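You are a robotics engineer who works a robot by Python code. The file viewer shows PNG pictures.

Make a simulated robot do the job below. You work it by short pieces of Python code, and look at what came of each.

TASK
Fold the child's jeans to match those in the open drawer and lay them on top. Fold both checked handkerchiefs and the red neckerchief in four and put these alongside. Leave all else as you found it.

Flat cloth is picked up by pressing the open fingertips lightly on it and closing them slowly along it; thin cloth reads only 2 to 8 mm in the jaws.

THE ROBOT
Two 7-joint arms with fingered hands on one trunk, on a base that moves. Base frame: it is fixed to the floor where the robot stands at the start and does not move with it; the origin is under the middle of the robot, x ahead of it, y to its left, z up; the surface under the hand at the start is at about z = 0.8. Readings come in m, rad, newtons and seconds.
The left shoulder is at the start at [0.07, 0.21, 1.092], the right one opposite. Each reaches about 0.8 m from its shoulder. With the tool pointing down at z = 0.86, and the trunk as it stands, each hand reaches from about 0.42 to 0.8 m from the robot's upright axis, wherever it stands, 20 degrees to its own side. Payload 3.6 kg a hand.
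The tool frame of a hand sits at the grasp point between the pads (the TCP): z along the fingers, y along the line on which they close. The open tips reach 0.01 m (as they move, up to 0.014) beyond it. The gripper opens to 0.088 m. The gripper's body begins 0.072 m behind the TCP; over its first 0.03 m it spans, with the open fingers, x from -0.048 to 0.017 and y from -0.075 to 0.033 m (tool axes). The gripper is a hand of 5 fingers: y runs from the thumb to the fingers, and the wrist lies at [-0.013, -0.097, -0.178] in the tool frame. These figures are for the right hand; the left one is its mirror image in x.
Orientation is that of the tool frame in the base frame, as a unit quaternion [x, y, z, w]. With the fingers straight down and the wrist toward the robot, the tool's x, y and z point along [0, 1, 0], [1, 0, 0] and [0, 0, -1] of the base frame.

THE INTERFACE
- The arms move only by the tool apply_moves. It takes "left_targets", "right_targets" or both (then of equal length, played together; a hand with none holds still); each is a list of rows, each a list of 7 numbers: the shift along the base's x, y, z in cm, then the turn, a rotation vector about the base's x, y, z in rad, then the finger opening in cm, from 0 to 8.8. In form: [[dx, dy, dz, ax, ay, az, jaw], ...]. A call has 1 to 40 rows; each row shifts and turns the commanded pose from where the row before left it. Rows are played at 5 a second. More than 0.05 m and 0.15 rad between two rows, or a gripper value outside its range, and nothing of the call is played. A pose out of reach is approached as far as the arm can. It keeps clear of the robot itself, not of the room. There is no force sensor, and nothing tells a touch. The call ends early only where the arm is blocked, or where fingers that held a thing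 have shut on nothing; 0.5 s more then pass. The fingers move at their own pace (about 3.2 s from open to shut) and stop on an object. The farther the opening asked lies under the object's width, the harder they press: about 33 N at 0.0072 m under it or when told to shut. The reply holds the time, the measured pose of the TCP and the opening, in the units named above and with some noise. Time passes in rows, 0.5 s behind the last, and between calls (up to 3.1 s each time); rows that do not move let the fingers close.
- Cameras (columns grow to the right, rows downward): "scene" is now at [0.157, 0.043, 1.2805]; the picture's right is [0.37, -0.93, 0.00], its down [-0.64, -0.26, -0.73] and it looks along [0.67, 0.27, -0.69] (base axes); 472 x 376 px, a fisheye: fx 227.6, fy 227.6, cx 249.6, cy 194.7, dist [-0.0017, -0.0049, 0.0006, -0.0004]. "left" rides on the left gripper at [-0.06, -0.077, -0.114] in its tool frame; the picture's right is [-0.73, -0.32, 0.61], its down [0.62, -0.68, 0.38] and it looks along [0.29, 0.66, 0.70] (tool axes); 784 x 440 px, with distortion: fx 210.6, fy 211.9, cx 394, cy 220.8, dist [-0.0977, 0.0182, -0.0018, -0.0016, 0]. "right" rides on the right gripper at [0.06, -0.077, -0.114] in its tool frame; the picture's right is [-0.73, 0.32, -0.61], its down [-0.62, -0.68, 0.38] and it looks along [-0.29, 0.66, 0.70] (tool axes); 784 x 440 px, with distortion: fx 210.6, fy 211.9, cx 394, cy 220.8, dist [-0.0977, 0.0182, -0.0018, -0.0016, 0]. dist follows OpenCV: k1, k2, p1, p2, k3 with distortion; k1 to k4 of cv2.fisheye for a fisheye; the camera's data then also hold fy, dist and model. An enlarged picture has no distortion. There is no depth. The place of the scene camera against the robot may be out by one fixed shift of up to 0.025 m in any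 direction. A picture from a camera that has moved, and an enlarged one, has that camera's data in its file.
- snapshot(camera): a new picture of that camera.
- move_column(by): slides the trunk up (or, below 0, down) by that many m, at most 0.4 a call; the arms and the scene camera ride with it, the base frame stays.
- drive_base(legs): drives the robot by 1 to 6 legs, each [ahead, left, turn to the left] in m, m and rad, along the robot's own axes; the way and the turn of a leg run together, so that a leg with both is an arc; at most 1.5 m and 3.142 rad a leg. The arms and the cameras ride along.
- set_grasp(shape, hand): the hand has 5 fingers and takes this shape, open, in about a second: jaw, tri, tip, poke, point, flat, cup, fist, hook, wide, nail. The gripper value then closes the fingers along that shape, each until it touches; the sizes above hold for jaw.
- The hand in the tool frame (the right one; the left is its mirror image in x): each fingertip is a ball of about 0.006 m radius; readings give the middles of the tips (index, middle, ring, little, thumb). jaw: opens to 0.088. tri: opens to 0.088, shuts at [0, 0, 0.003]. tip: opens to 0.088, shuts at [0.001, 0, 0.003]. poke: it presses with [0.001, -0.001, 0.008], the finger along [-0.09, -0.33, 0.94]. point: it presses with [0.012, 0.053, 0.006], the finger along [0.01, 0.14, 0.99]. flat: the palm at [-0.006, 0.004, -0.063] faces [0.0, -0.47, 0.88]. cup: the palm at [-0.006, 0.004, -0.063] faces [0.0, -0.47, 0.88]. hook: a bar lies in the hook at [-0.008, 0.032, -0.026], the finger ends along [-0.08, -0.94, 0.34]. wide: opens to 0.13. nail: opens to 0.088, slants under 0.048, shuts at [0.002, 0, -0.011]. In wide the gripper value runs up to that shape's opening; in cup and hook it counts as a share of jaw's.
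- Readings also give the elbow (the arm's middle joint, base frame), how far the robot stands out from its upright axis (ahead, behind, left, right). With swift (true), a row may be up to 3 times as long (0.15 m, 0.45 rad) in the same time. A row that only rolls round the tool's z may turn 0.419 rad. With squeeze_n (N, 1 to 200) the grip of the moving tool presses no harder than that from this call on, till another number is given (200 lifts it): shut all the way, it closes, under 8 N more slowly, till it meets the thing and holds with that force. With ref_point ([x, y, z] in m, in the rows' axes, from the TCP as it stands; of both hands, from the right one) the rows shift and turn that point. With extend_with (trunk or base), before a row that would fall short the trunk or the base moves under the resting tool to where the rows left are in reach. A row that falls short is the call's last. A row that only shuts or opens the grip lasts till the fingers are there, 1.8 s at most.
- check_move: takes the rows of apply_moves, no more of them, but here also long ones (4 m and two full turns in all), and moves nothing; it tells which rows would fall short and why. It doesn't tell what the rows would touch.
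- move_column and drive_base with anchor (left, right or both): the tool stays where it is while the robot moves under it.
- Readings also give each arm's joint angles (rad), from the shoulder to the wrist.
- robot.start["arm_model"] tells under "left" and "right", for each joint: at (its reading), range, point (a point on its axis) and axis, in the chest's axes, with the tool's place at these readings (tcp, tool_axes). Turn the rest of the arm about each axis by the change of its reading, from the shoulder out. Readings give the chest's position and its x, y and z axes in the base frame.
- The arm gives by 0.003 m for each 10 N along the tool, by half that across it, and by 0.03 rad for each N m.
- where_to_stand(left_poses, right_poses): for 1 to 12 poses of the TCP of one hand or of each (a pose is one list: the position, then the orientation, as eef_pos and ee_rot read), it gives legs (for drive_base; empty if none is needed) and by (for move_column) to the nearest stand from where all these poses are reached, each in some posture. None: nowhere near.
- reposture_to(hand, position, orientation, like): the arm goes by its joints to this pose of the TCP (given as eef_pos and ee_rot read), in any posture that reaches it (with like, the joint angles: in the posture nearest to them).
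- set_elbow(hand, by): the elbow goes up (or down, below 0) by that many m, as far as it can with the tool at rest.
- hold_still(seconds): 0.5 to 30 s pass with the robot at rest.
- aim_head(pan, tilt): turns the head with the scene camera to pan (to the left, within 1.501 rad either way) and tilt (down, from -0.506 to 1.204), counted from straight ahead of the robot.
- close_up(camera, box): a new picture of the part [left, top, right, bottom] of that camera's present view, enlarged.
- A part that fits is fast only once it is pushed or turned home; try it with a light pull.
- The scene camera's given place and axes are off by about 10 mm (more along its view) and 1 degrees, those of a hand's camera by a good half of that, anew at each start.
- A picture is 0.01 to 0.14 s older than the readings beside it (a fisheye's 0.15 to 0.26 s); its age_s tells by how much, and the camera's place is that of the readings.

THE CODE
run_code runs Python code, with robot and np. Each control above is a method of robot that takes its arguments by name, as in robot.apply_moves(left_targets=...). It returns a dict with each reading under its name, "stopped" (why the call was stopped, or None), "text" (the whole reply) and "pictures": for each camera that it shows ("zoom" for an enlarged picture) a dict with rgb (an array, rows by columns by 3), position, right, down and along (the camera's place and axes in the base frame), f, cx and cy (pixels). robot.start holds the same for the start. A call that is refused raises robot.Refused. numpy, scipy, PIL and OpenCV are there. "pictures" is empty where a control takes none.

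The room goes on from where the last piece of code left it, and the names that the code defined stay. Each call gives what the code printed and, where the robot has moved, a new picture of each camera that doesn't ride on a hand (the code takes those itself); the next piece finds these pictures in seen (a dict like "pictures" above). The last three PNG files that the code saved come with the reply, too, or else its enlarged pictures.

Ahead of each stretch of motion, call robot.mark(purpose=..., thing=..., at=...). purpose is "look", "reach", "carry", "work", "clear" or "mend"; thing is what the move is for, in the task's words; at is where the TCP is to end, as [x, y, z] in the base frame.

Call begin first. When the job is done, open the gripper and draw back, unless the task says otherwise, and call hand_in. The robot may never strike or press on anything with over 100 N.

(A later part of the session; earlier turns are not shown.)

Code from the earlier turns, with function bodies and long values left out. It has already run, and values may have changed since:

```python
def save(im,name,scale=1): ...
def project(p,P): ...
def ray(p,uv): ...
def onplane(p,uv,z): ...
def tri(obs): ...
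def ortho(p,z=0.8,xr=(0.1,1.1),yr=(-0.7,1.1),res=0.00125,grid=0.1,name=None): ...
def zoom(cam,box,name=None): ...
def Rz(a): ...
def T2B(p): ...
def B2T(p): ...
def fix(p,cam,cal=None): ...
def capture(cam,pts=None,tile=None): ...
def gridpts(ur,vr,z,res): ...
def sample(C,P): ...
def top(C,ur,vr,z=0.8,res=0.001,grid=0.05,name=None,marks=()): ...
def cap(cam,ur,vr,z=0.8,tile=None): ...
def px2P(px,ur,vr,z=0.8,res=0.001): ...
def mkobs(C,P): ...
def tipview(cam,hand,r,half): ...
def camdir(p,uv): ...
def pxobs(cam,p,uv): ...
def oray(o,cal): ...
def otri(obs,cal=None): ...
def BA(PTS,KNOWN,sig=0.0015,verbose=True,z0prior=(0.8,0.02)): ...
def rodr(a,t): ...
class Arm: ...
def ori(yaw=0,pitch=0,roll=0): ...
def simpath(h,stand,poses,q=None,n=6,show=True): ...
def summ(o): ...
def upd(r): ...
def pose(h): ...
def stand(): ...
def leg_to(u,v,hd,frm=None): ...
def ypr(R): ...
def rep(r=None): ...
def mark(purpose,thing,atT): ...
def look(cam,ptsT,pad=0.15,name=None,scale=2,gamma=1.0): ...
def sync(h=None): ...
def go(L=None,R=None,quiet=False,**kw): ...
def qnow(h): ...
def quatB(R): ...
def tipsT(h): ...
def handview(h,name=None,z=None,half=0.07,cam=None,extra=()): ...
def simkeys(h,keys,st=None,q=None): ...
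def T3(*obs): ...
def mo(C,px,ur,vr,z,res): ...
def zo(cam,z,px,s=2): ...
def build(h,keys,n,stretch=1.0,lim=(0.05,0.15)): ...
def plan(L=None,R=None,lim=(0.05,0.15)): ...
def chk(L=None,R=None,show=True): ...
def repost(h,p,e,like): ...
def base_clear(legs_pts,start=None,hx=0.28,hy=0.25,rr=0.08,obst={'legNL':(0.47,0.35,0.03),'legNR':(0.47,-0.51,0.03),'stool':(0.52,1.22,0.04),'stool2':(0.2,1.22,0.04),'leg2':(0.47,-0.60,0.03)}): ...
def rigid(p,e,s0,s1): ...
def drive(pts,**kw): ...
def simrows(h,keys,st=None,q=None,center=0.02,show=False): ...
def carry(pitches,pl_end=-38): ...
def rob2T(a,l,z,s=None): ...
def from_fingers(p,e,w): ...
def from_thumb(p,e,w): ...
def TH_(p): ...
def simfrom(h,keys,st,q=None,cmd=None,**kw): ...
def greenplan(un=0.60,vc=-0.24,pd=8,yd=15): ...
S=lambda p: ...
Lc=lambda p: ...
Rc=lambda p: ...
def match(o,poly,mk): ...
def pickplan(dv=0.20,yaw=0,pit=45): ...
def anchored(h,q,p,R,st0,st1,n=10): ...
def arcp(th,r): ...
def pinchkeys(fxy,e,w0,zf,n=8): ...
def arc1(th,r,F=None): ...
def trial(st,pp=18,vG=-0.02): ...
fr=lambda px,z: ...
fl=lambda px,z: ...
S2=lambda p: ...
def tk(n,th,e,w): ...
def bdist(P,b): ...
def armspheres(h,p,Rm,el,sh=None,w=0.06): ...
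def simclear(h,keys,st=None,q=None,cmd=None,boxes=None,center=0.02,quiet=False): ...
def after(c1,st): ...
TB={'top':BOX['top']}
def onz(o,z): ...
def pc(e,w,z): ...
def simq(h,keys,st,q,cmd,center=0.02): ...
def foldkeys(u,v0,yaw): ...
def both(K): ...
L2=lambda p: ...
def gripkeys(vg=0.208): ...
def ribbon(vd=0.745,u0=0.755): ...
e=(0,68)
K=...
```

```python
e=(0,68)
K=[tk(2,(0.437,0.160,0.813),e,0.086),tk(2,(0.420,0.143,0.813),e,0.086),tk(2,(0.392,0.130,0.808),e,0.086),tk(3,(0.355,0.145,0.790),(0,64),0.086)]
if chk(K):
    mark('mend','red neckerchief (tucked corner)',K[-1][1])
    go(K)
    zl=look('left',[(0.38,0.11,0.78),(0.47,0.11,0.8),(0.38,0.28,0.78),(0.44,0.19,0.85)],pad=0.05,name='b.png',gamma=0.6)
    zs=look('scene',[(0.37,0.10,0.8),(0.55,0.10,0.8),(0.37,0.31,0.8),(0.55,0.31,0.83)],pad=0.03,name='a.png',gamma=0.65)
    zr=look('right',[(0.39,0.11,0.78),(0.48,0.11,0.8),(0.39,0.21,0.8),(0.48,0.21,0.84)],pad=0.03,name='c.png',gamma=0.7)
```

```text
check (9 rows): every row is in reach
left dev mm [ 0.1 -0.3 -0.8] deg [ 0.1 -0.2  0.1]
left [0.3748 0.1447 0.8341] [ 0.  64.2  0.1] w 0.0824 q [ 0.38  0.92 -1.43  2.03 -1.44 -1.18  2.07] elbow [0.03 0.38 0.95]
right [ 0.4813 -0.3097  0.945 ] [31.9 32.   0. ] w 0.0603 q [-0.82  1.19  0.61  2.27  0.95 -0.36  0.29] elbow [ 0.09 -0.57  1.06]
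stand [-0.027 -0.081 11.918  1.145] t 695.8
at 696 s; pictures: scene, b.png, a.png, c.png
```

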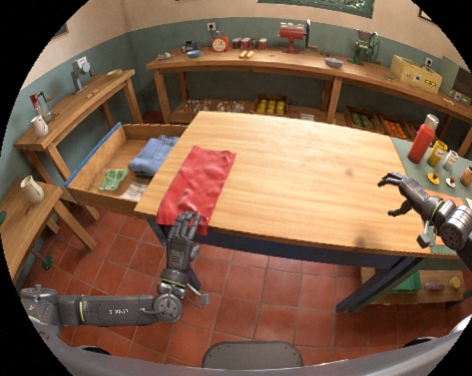

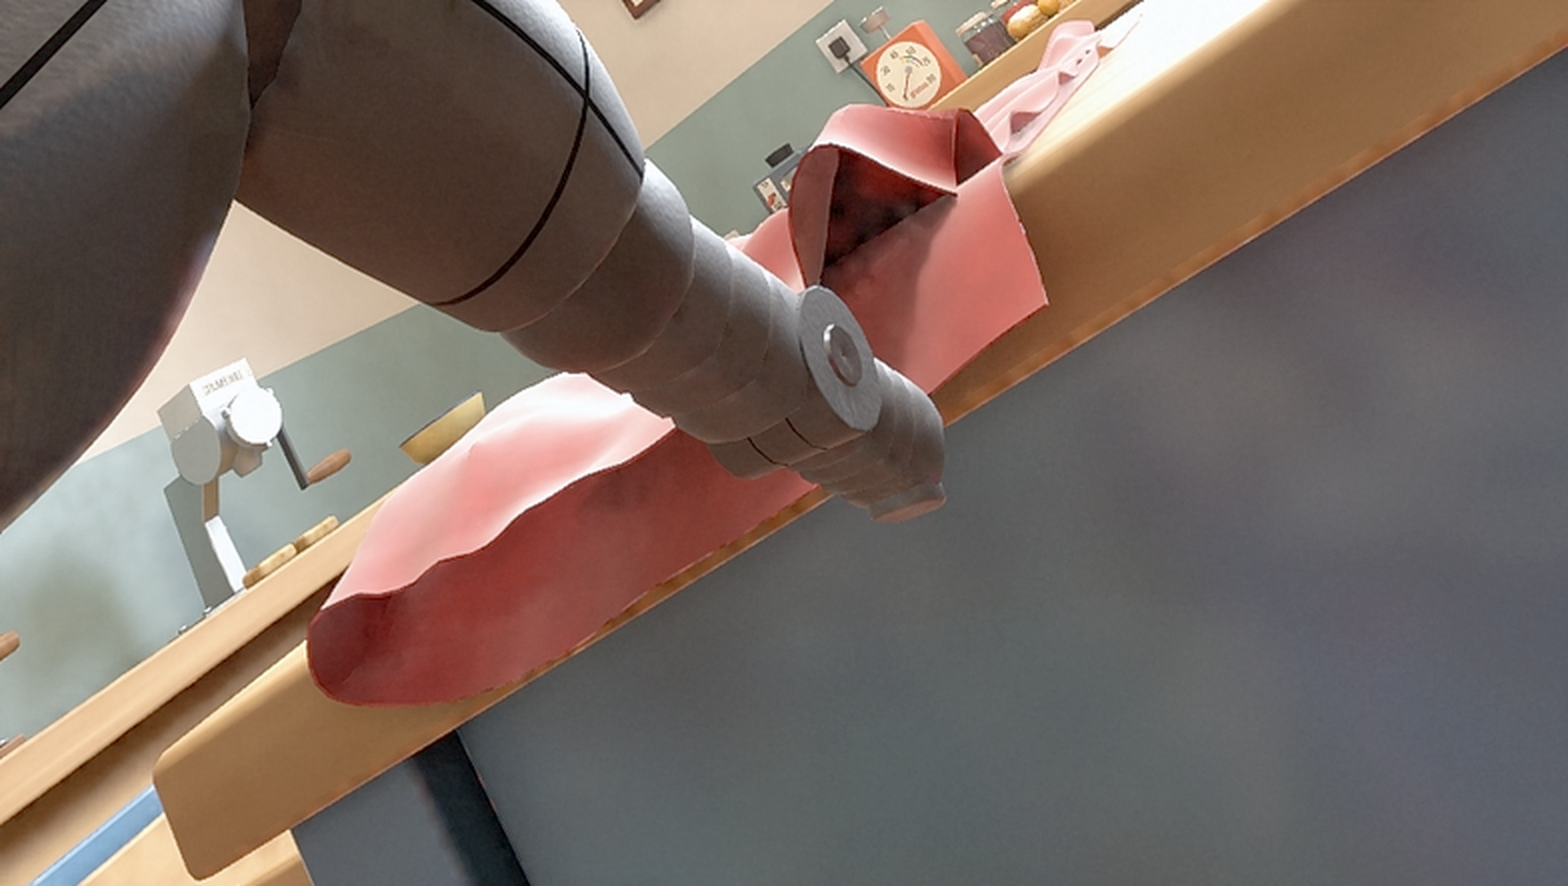

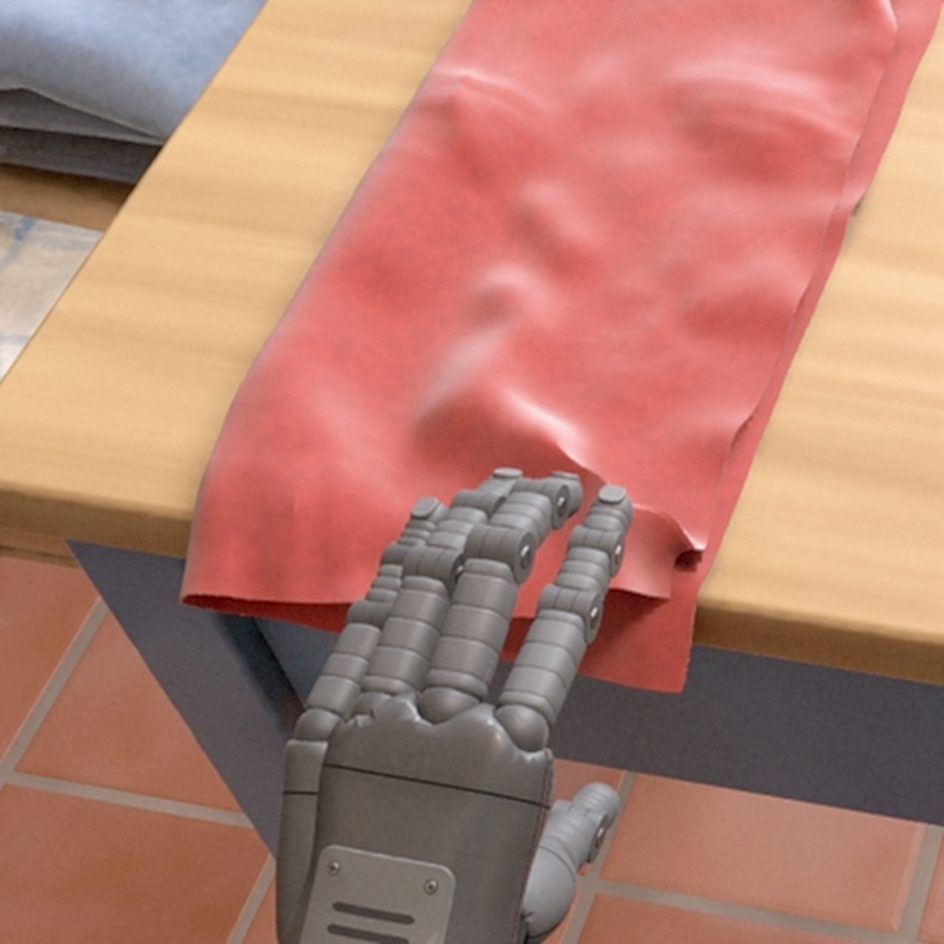

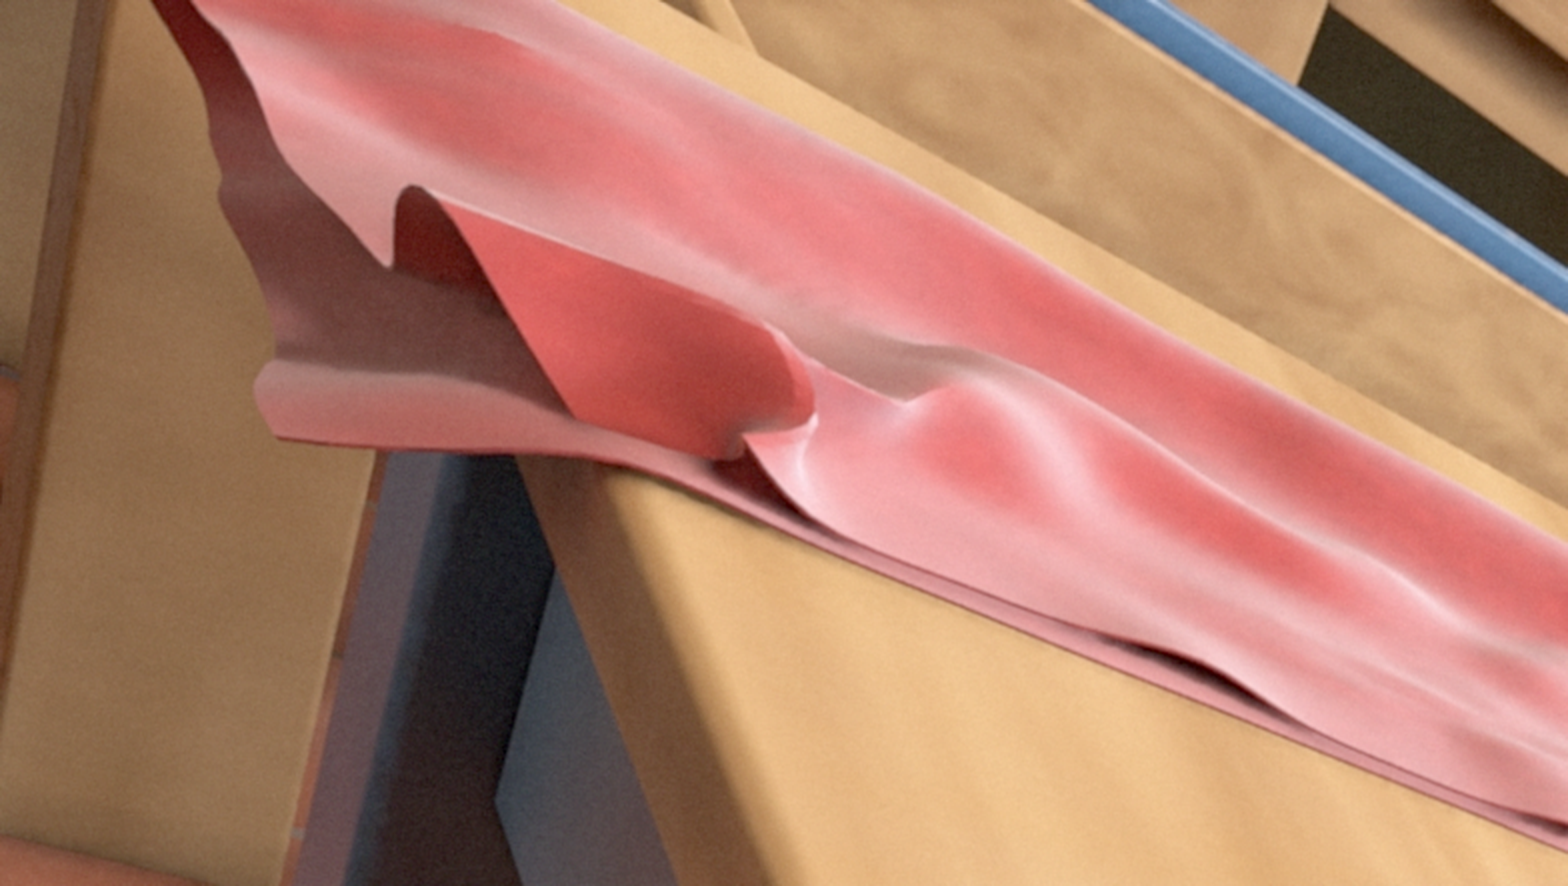

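```python
print('tip',T3(S((668,598)),Lc((957,193)),Rc((575,418))))
toph=[(322,610),(390,592),(440,560),(480,550),(540,502),(600,468),(675,428)]
both_=[(330,698),(400,706),(470,697),(560,660),(650,592),(740,535),(820,485)]
for p in [(230,598),(290,601),(345,603)]: print('top',p,match(S(p),toph,Lc))
for p in [(230,613),(290,622),(335,632)]: print('bot',p,match(S(p),both_,Lc))
print('spine',T3(S((181,599)),Lc((308,650))),'B',T3(S((681,692)),Lc((1047,302))))
```

```text
tip (array([0.419, 0.142, 0.802]), array([0.5, 0.3, 0.5]))
top (230, 598) (array([0.392, 0.27 , 0.805]), array([0.2, 0.2]))
top (290, 601) (array([0.396, 0.254, 0.802]), array([0.1, 0.1]))
top (345, 603) (array([0.4  , 0.238, 0.8  ]), array([0., 0.]))
bot (230, 613) (array([0.397, 0.279, 0.787]), array([0.2, 0.2]))
bot (290, 622) (array([0.401, 0.263, 0.779]), array([0.2, 0.2]))
bot (335, 632) (array([0.402, 0.249, 0.777]), array([0.2, 0.2]))
spine (array([0.391, 0.286, 0.802]), array([0.8, 0.8])) B (array([0.398, 0.134, 0.784]), array([0.2, 0.2]))
at 696 s; pictures: none, as the robot has not moved
```

```python
vg=0.208; e=(0,56); W=0.0824
def fk(n,f,e,w,wc=None): return (n,np.array(f)-ori(*e)@np.array([0,w/2+0.006,0.003]),e,w if wc is None else wc)
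K=[fk(4,(0.42,vg,0.838),e,W,0.086),fk(3,(0.468,vg,0.822),e,W,0.086),fk(2,(0.477,vg,0.8085),e,W,0.086),fk(3,(0.461,vg,0.8085),e,W,0.086)]
for k in K: print(np.round(k[1],3),'thumb',np.round(k[1]+ori(*e)@np.array([0,-W/2-0.006,0.002]),3))
simclear('left',K,boxes={'top':((0.424,-1,0.772),(1.047,0.39,0.8)),'apron':((0.45,-1,0.66),(1.0,0.37,0.772))})
chk(K)
```

```text
[0.391 0.208 0.801] thumb [0.366 0.208 0.76 ]
[0.439 0.208 0.785] thumb [0.414 0.208 0.744]
[0.448 0.208 0.771] thumb [0.423 0.208 0.731]
[0.432 0.208 0.771] thumb [0.407 0.208 0.731]
left [-0.03 -0.08 11.92  1.15] err 0.000 margin 0.28 j6 q6 -1.14..-0.91 q [ 0.43  0.89 -1.33  1.72 -1.38 -0.93  2.3 ] el [0.04 0.37 0.95] {'top': (0.013, 'palm', 8), 'apron': (0.044, 'palm', 8)}
check (12 rows): every row is in reach
at 696 s; pictures: scene
```

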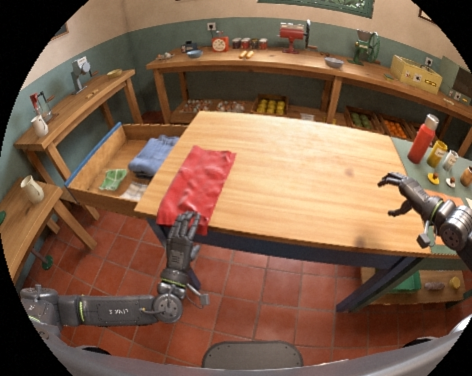

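```python
K=[fk(4,(0.42,vg,0.838),e,W,0.086),fk(3,(0.467,vg,0.822),e,W,0.086),fk(2,(0.474,vg,0.8085),e,W,0.086),fk(1,(0.474,vg,0.8085),e,W,0.086),fk(3,(0.458,vg,0.8085),e,W,0.086)]
mark('reach','red neckerchief',K[-1][1])
go(K); print(tipsT('left').round(4))
zl=look('left',[(0.37,0.11,0.76),(0.45,0.11,0.8),(0.37,0.29,0.76),(0.46,0.21,0.83),(0.41,0.21,0.72)],pad=0.05,name='b.png',gamma=0.6)
zs=look('scene',[(0.34,0.10,0.8),(0.76,0.10,0.8),(0.34,0.32,0.8),(0.76,0.32,0.8)],pad=0.03,name='a.png',gamma=0.8)
zr=look('right',[(0.37,0.11,0.72),(0.49,0.11,0.8),(0.37,0.25,0.8),(0.49,0.21,0.84)],pad=0.03,name='c.png',gamma=0.7)
```

```text
left dev mm [ 0.1  0.1 -1.2] deg [ 0.  -0.3  0.4]
left [0.4292 0.2081 0.7698] [ 0.4 56.3  0. ] w 0.0824 q [ 0.46  0.91 -1.4   1.74 -1.36 -0.99  2.3 ] elbow [0.05 0.38 0.96]
right [ 0.4812 -0.3096  0.945 ] [31.9 32.   0. ] w 0.0603 q [-0.83  1.19  0.61  2.27  0.95 -0.36  0.29] elbow [ 0.09 -0.57  1.06]
stand [-0.027 -0.081 11.918  1.145] t 699.0
[[0.4575 0.2027 0.8067]
 [0.4601 0.2165 0.8078]
 [0.4573 0.2318 0.8104]
 [0.4414 0.2445 0.8178]
 [0.4039 0.2082 0.7281]]
at 699 s; pictures: scene, b.png, a.png, c.png
```

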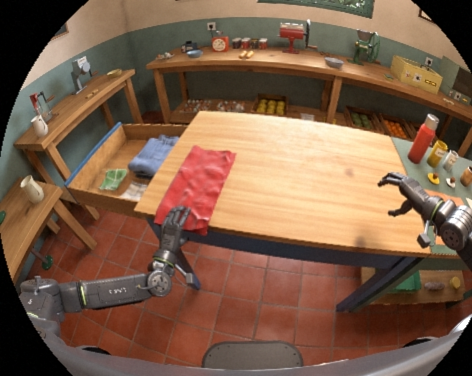

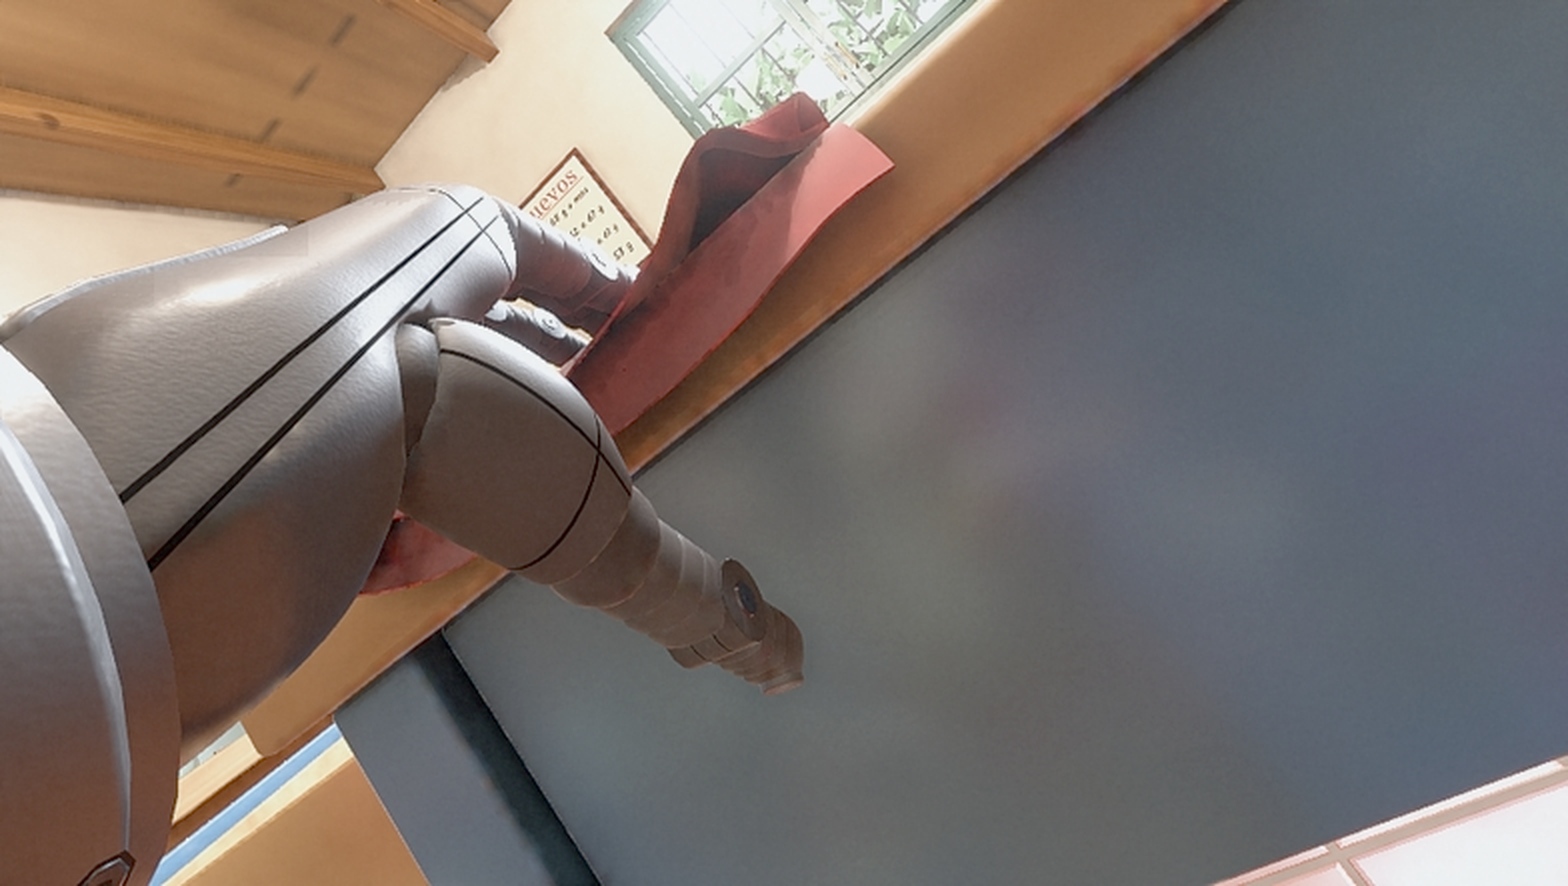

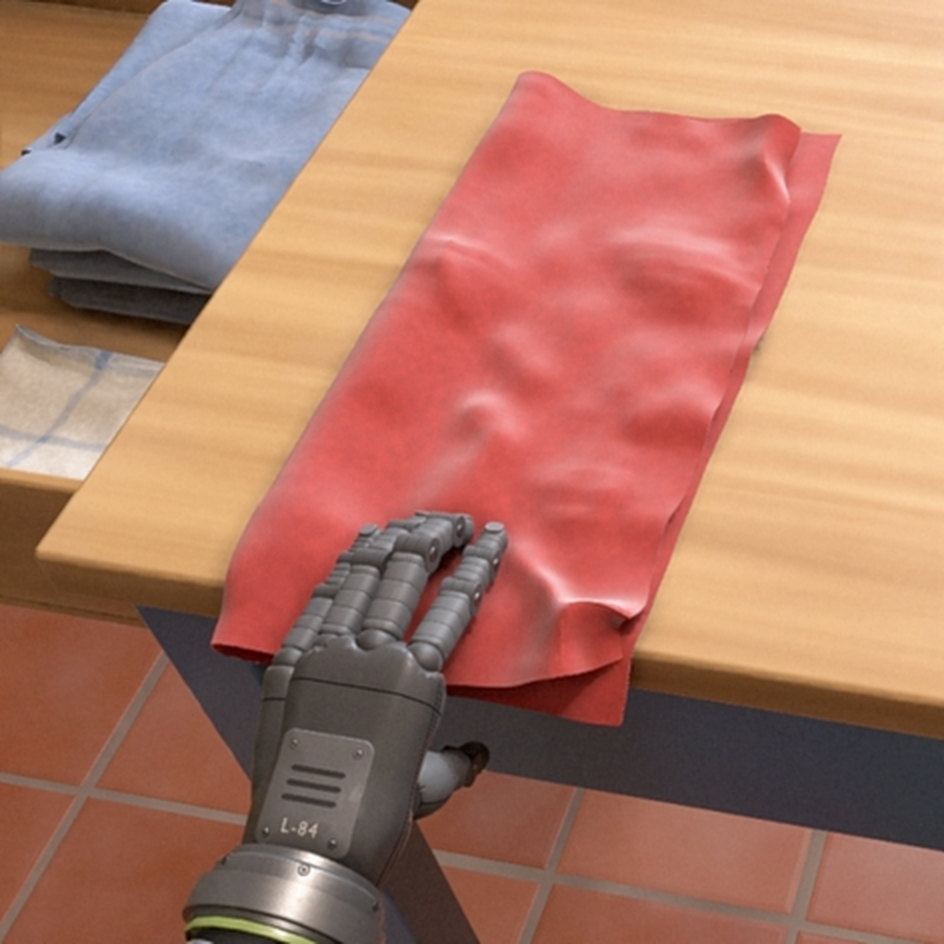

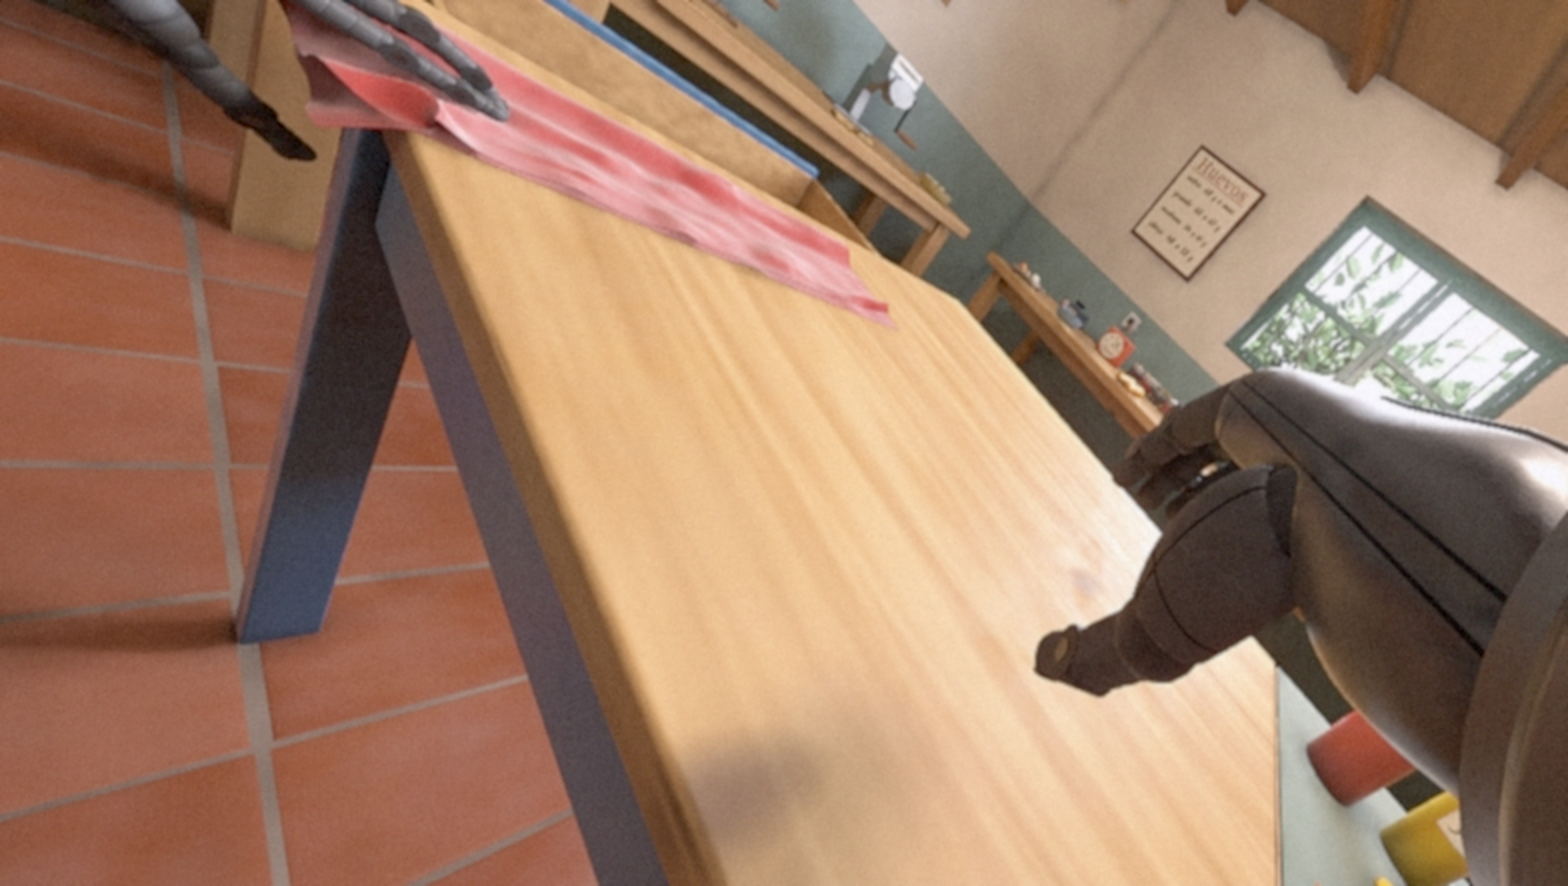

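```python
e=(0,56)
K=[tk(2,(0.409,vg,0.741),e,0.080),tk(7,(0.412,vg,0.770),e,0.045),tk(5,(0.412,vg,0.790),(0,54),0.017),tk(3,(0.412,vg,0.797),(0,52),0.003),(2,None,None,0.0)]
for k in K[:4]: print(np.round(k[1],3),'fingers',np.round(k[1]+ori(*k[2])@np.array([0,k[3]/2+0.006,0.003]),3))
if chk(K):
    mark('reach','red neckerchief',K[3][1])
    go(K,squeeze_n=12); print(tipsT('left').round(4))
    zl=look('left',[(0.37,0.14,0.78),(0.45,0.14,0.8),(0.37,0.27,0.78),(0.44,0.21,0.84)],pad=0.05,name='b.png',gamma=0.6)
    zs=look('scene',[(0.34,0.10,0.8),(0.56,0.10,0.8),(0.34,0.32,0.8),(0.56,0.32,0.8)],pad=0.03,name='a.png',gamma=0.8)
```

```text
[0.433 0.208 0.78 ] fingers [0.461 0.208 0.817]
[0.426 0.208 0.795] fingers [0.445 0.208 0.817]
[0.419 0.208 0.803] fingers [0.43  0.208 0.813]
[0.415 0.208 0.804] fingers [0.422 0.208 0.808]
check (19 rows): every row is in reach
left dev mm [0.3 0.3 0.8] deg [ 0.1 -0.3  0. ]
left [0.4153 0.2083 0.8049] [-0.2 52.3  0.2] w 0.0026 q [ 0.47  1.02 -1.37  1.95 -1.19 -0.94  2.13] elbow [0.04 0.4  0.98]
right [ 0.4811 -0.3097  0.945 ] [31.9 32.   0. ] w 0.0603 q [-0.82  1.19  0.61  2.27  0.95 -0.36  0.29] elbow [ 0.09 -0.57  1.06]
stand [-0.027 -0.081 11.918  1.145] t 703.6
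[[0.4217 0.2023 0.8071]
 [0.4207 0.2176 0.8093]
 [0.4178 0.2307 0.8068]
 [0.4094 0.244  0.8134]
 [0.4137 0.2066 0.7986]]
at 704 s; pictures: scene, b.png, a.png
```

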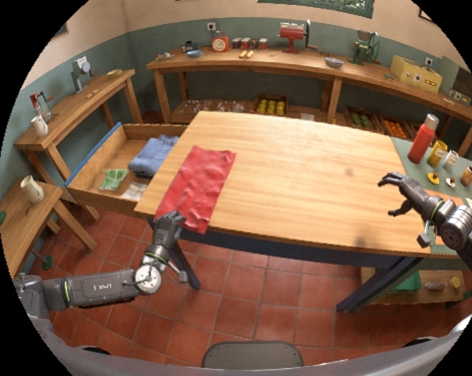

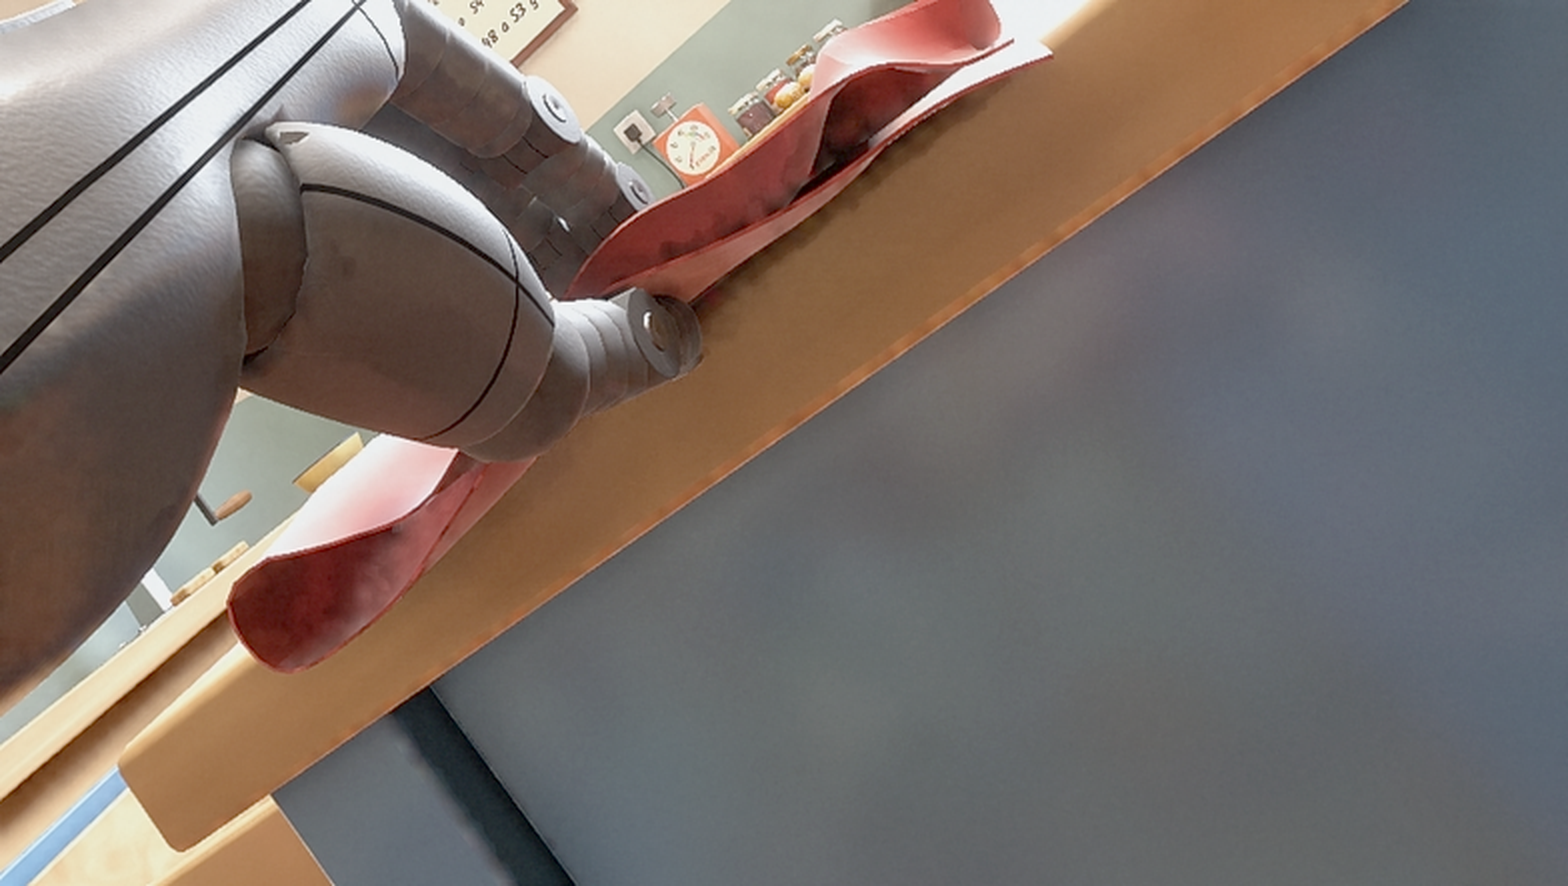

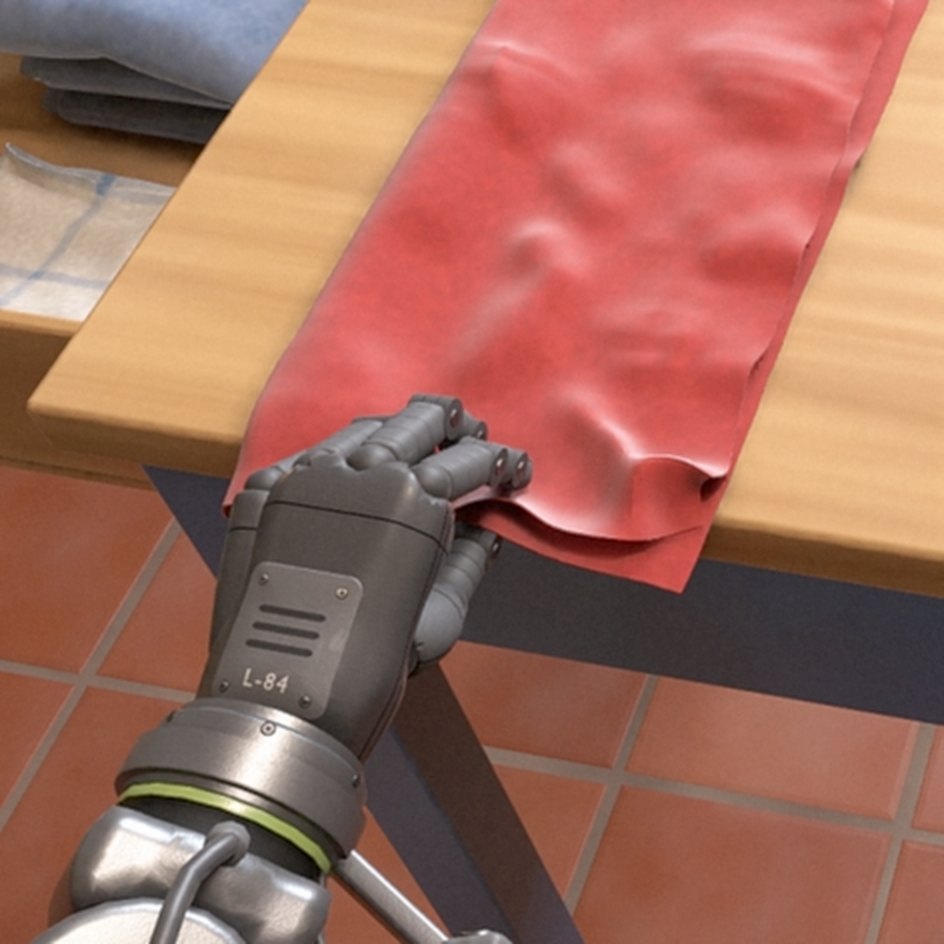

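```python
K=[(3,(0.418,vg,0.835),(0,48),None),(4,(0.45,vg,0.92),(0,40),None)]
if chk(K):
    mark('carry','red neckerchief',(0.79,0.745,0.68))
    go(K)
    zs=look('scene',[(0.38,0.10,0.8),(0.76,0.10,0.8),(0.38,0.32,0.8),(0.76,0.32,0.8),(0.42,0.3,0.95)],pad=0.03,name='a.png',gamma=0.8)
    pl=robot.snapshot(camera='left')['pictures']['left']; save(pl['rgb'],'b.png',2)
```

```text
check (7 rows): every row is in reach
left dev mm [-0.3  0.1 -0.3] deg [ 0.3 -0.3  0.2]
left [0.4497 0.2081 0.9197] [-0.  40.3  0.4] w 0.0 q [ 0.82  1.14 -1.29  2.24 -0.32 -0.88  1.56] elbow [0.06 0.43 1.05]
right [ 0.4811 -0.3095  0.9452] [31.9 32.   0. ] w 0.0603 q [-0.83  1.19  0.61  2.27  0.95 -0.36  0.29] elbow [ 0.09 -0.57  1.06]
stand [-0.027 -0.081 11.918  1.145] t 705.9
at 706 s; pictures: scene, a.png, b.png
```

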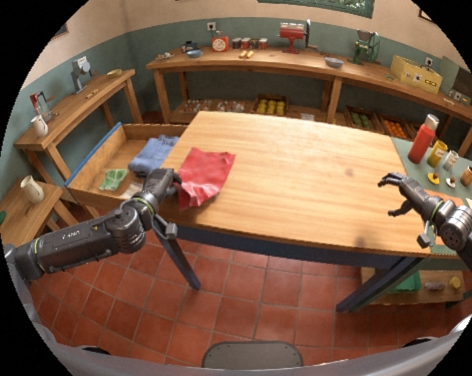

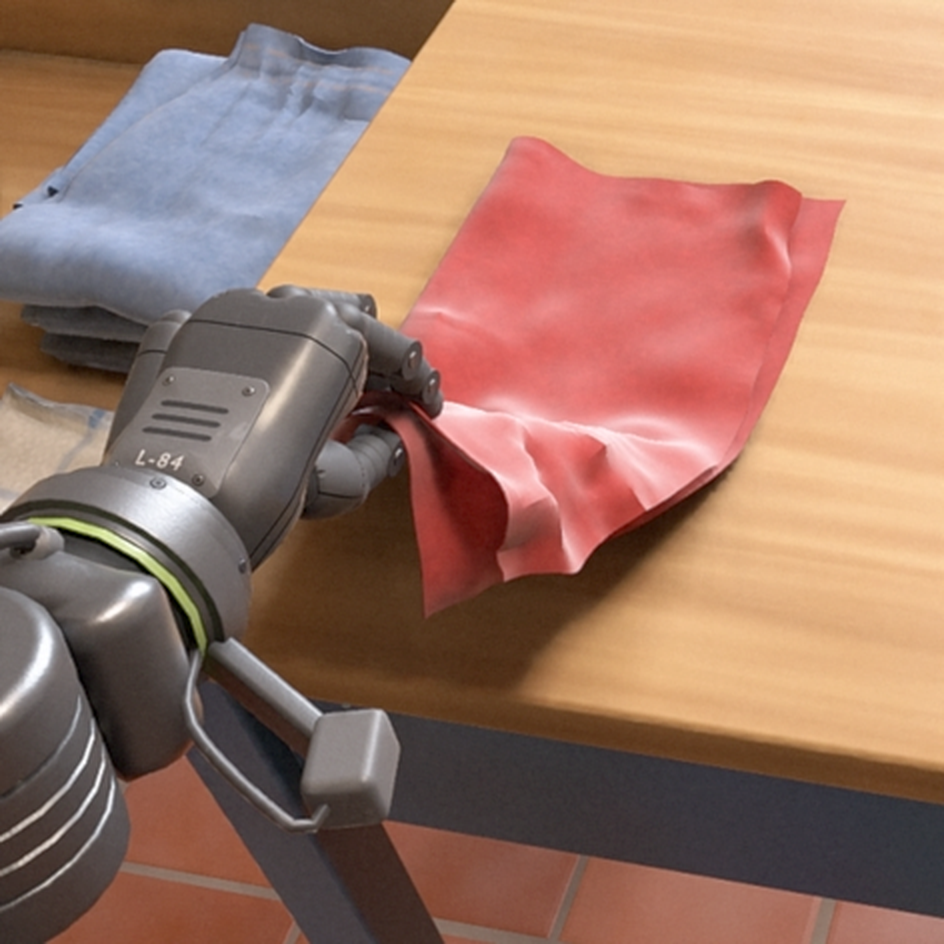

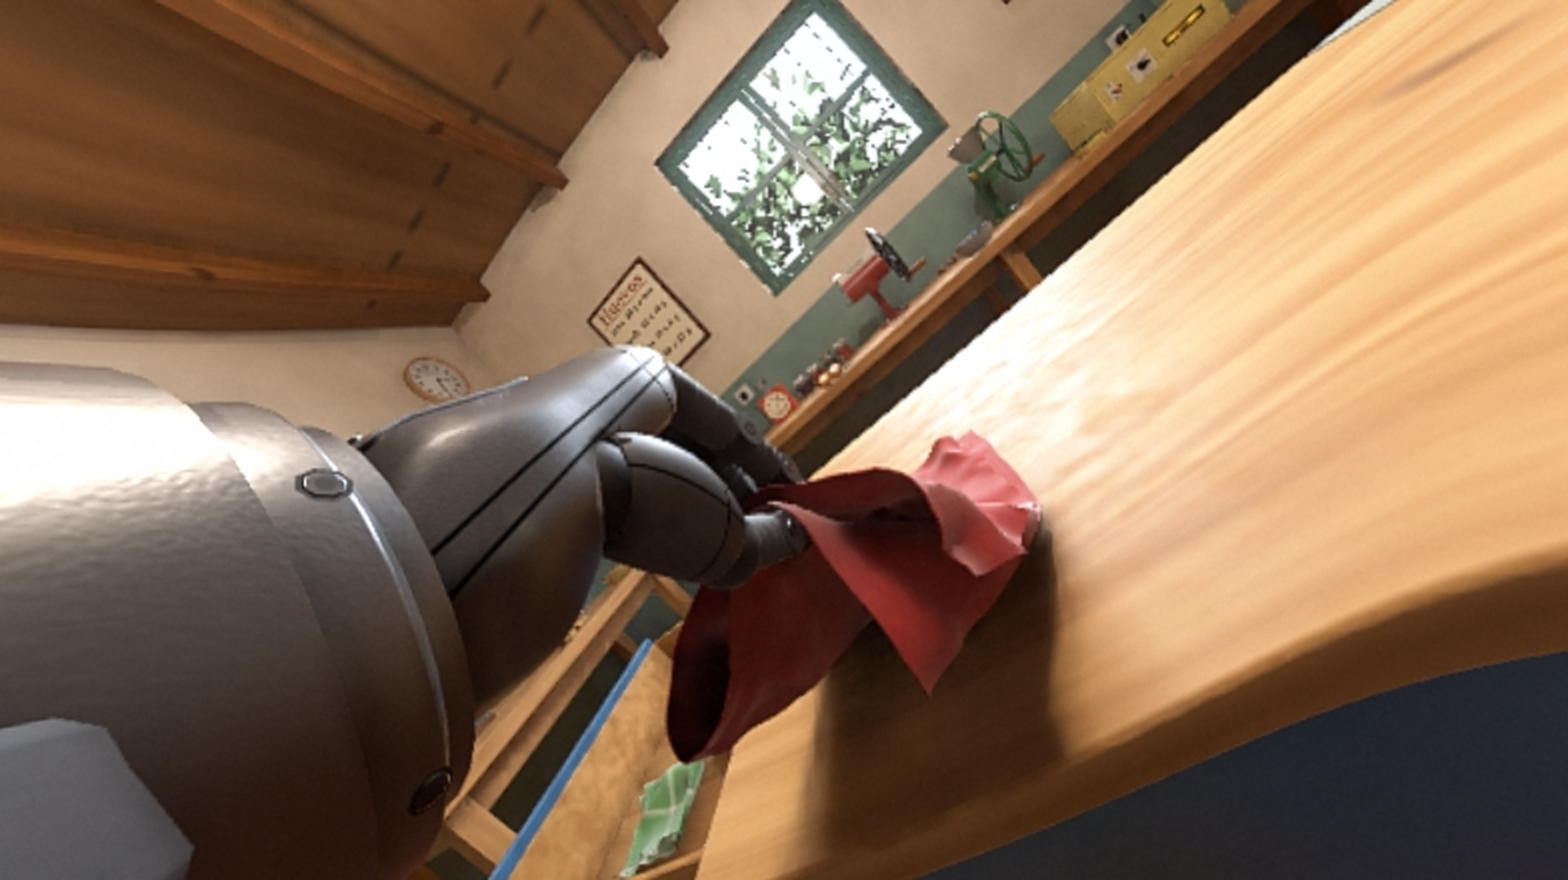

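```python
K=[(4,(0.52,vg,1.02),(0,28),None),(5,(0.585,vg,1.125),(0,20),None),(3,(0.595,vg+0.005,1.17),(0,18),None)]
simclear('left',K,boxes=TB)
if chk(K):
    go(K)
    p=pose('left')[0]
    box=[p+[a,b,c] for a in(-0.07,0.07) for b in(-0.11,0.11) for c in(0.04,-0.37)]
    zs=look('scene',box,pad=0.03,name='a.png',gamma=0.8)
    pl=robot.snapshot(camera='left')['pictures']['left']; save(pl['rgb'],'b.png',2)
    zr=look('right',box,pad=0.03,name='c.png',gamma=0.8)
```

```text
left [-0.03 -0.08 11.92  1.15] err 0.000 margin 0.26 j6 q6 -1.15..-0.87 q [ 1.73  0.66 -1.29  1.43  1.13 -1.15  0.61] el [0.21 0.35 1.2 ] {}
check (12 rows): every row is in reach
left dev mm [ 0.2  0.  -0.9] deg [ 0.4 -0.1 -0.1]
left [0.5952 0.213  1.1691] [-0.2 18.1  0.4] w 0.0 q [ 1.7   0.67 -1.24  1.47  1.09 -1.19  0.6 ] elbow [0.21 0.36 1.19]
right [ 0.4813 -0.3097  0.9449] [31.9 32.   0. ] w 0.0603 q [-0.83  1.19  0.62  2.27  0.95 -0.36  0.28] elbow [ 0.09 -0.57  1.06]
stand [-0.027 -0.081 11.918  1.145] t 709.4
at 711 s; pictures: scene, a.png, b.png, c.png
```

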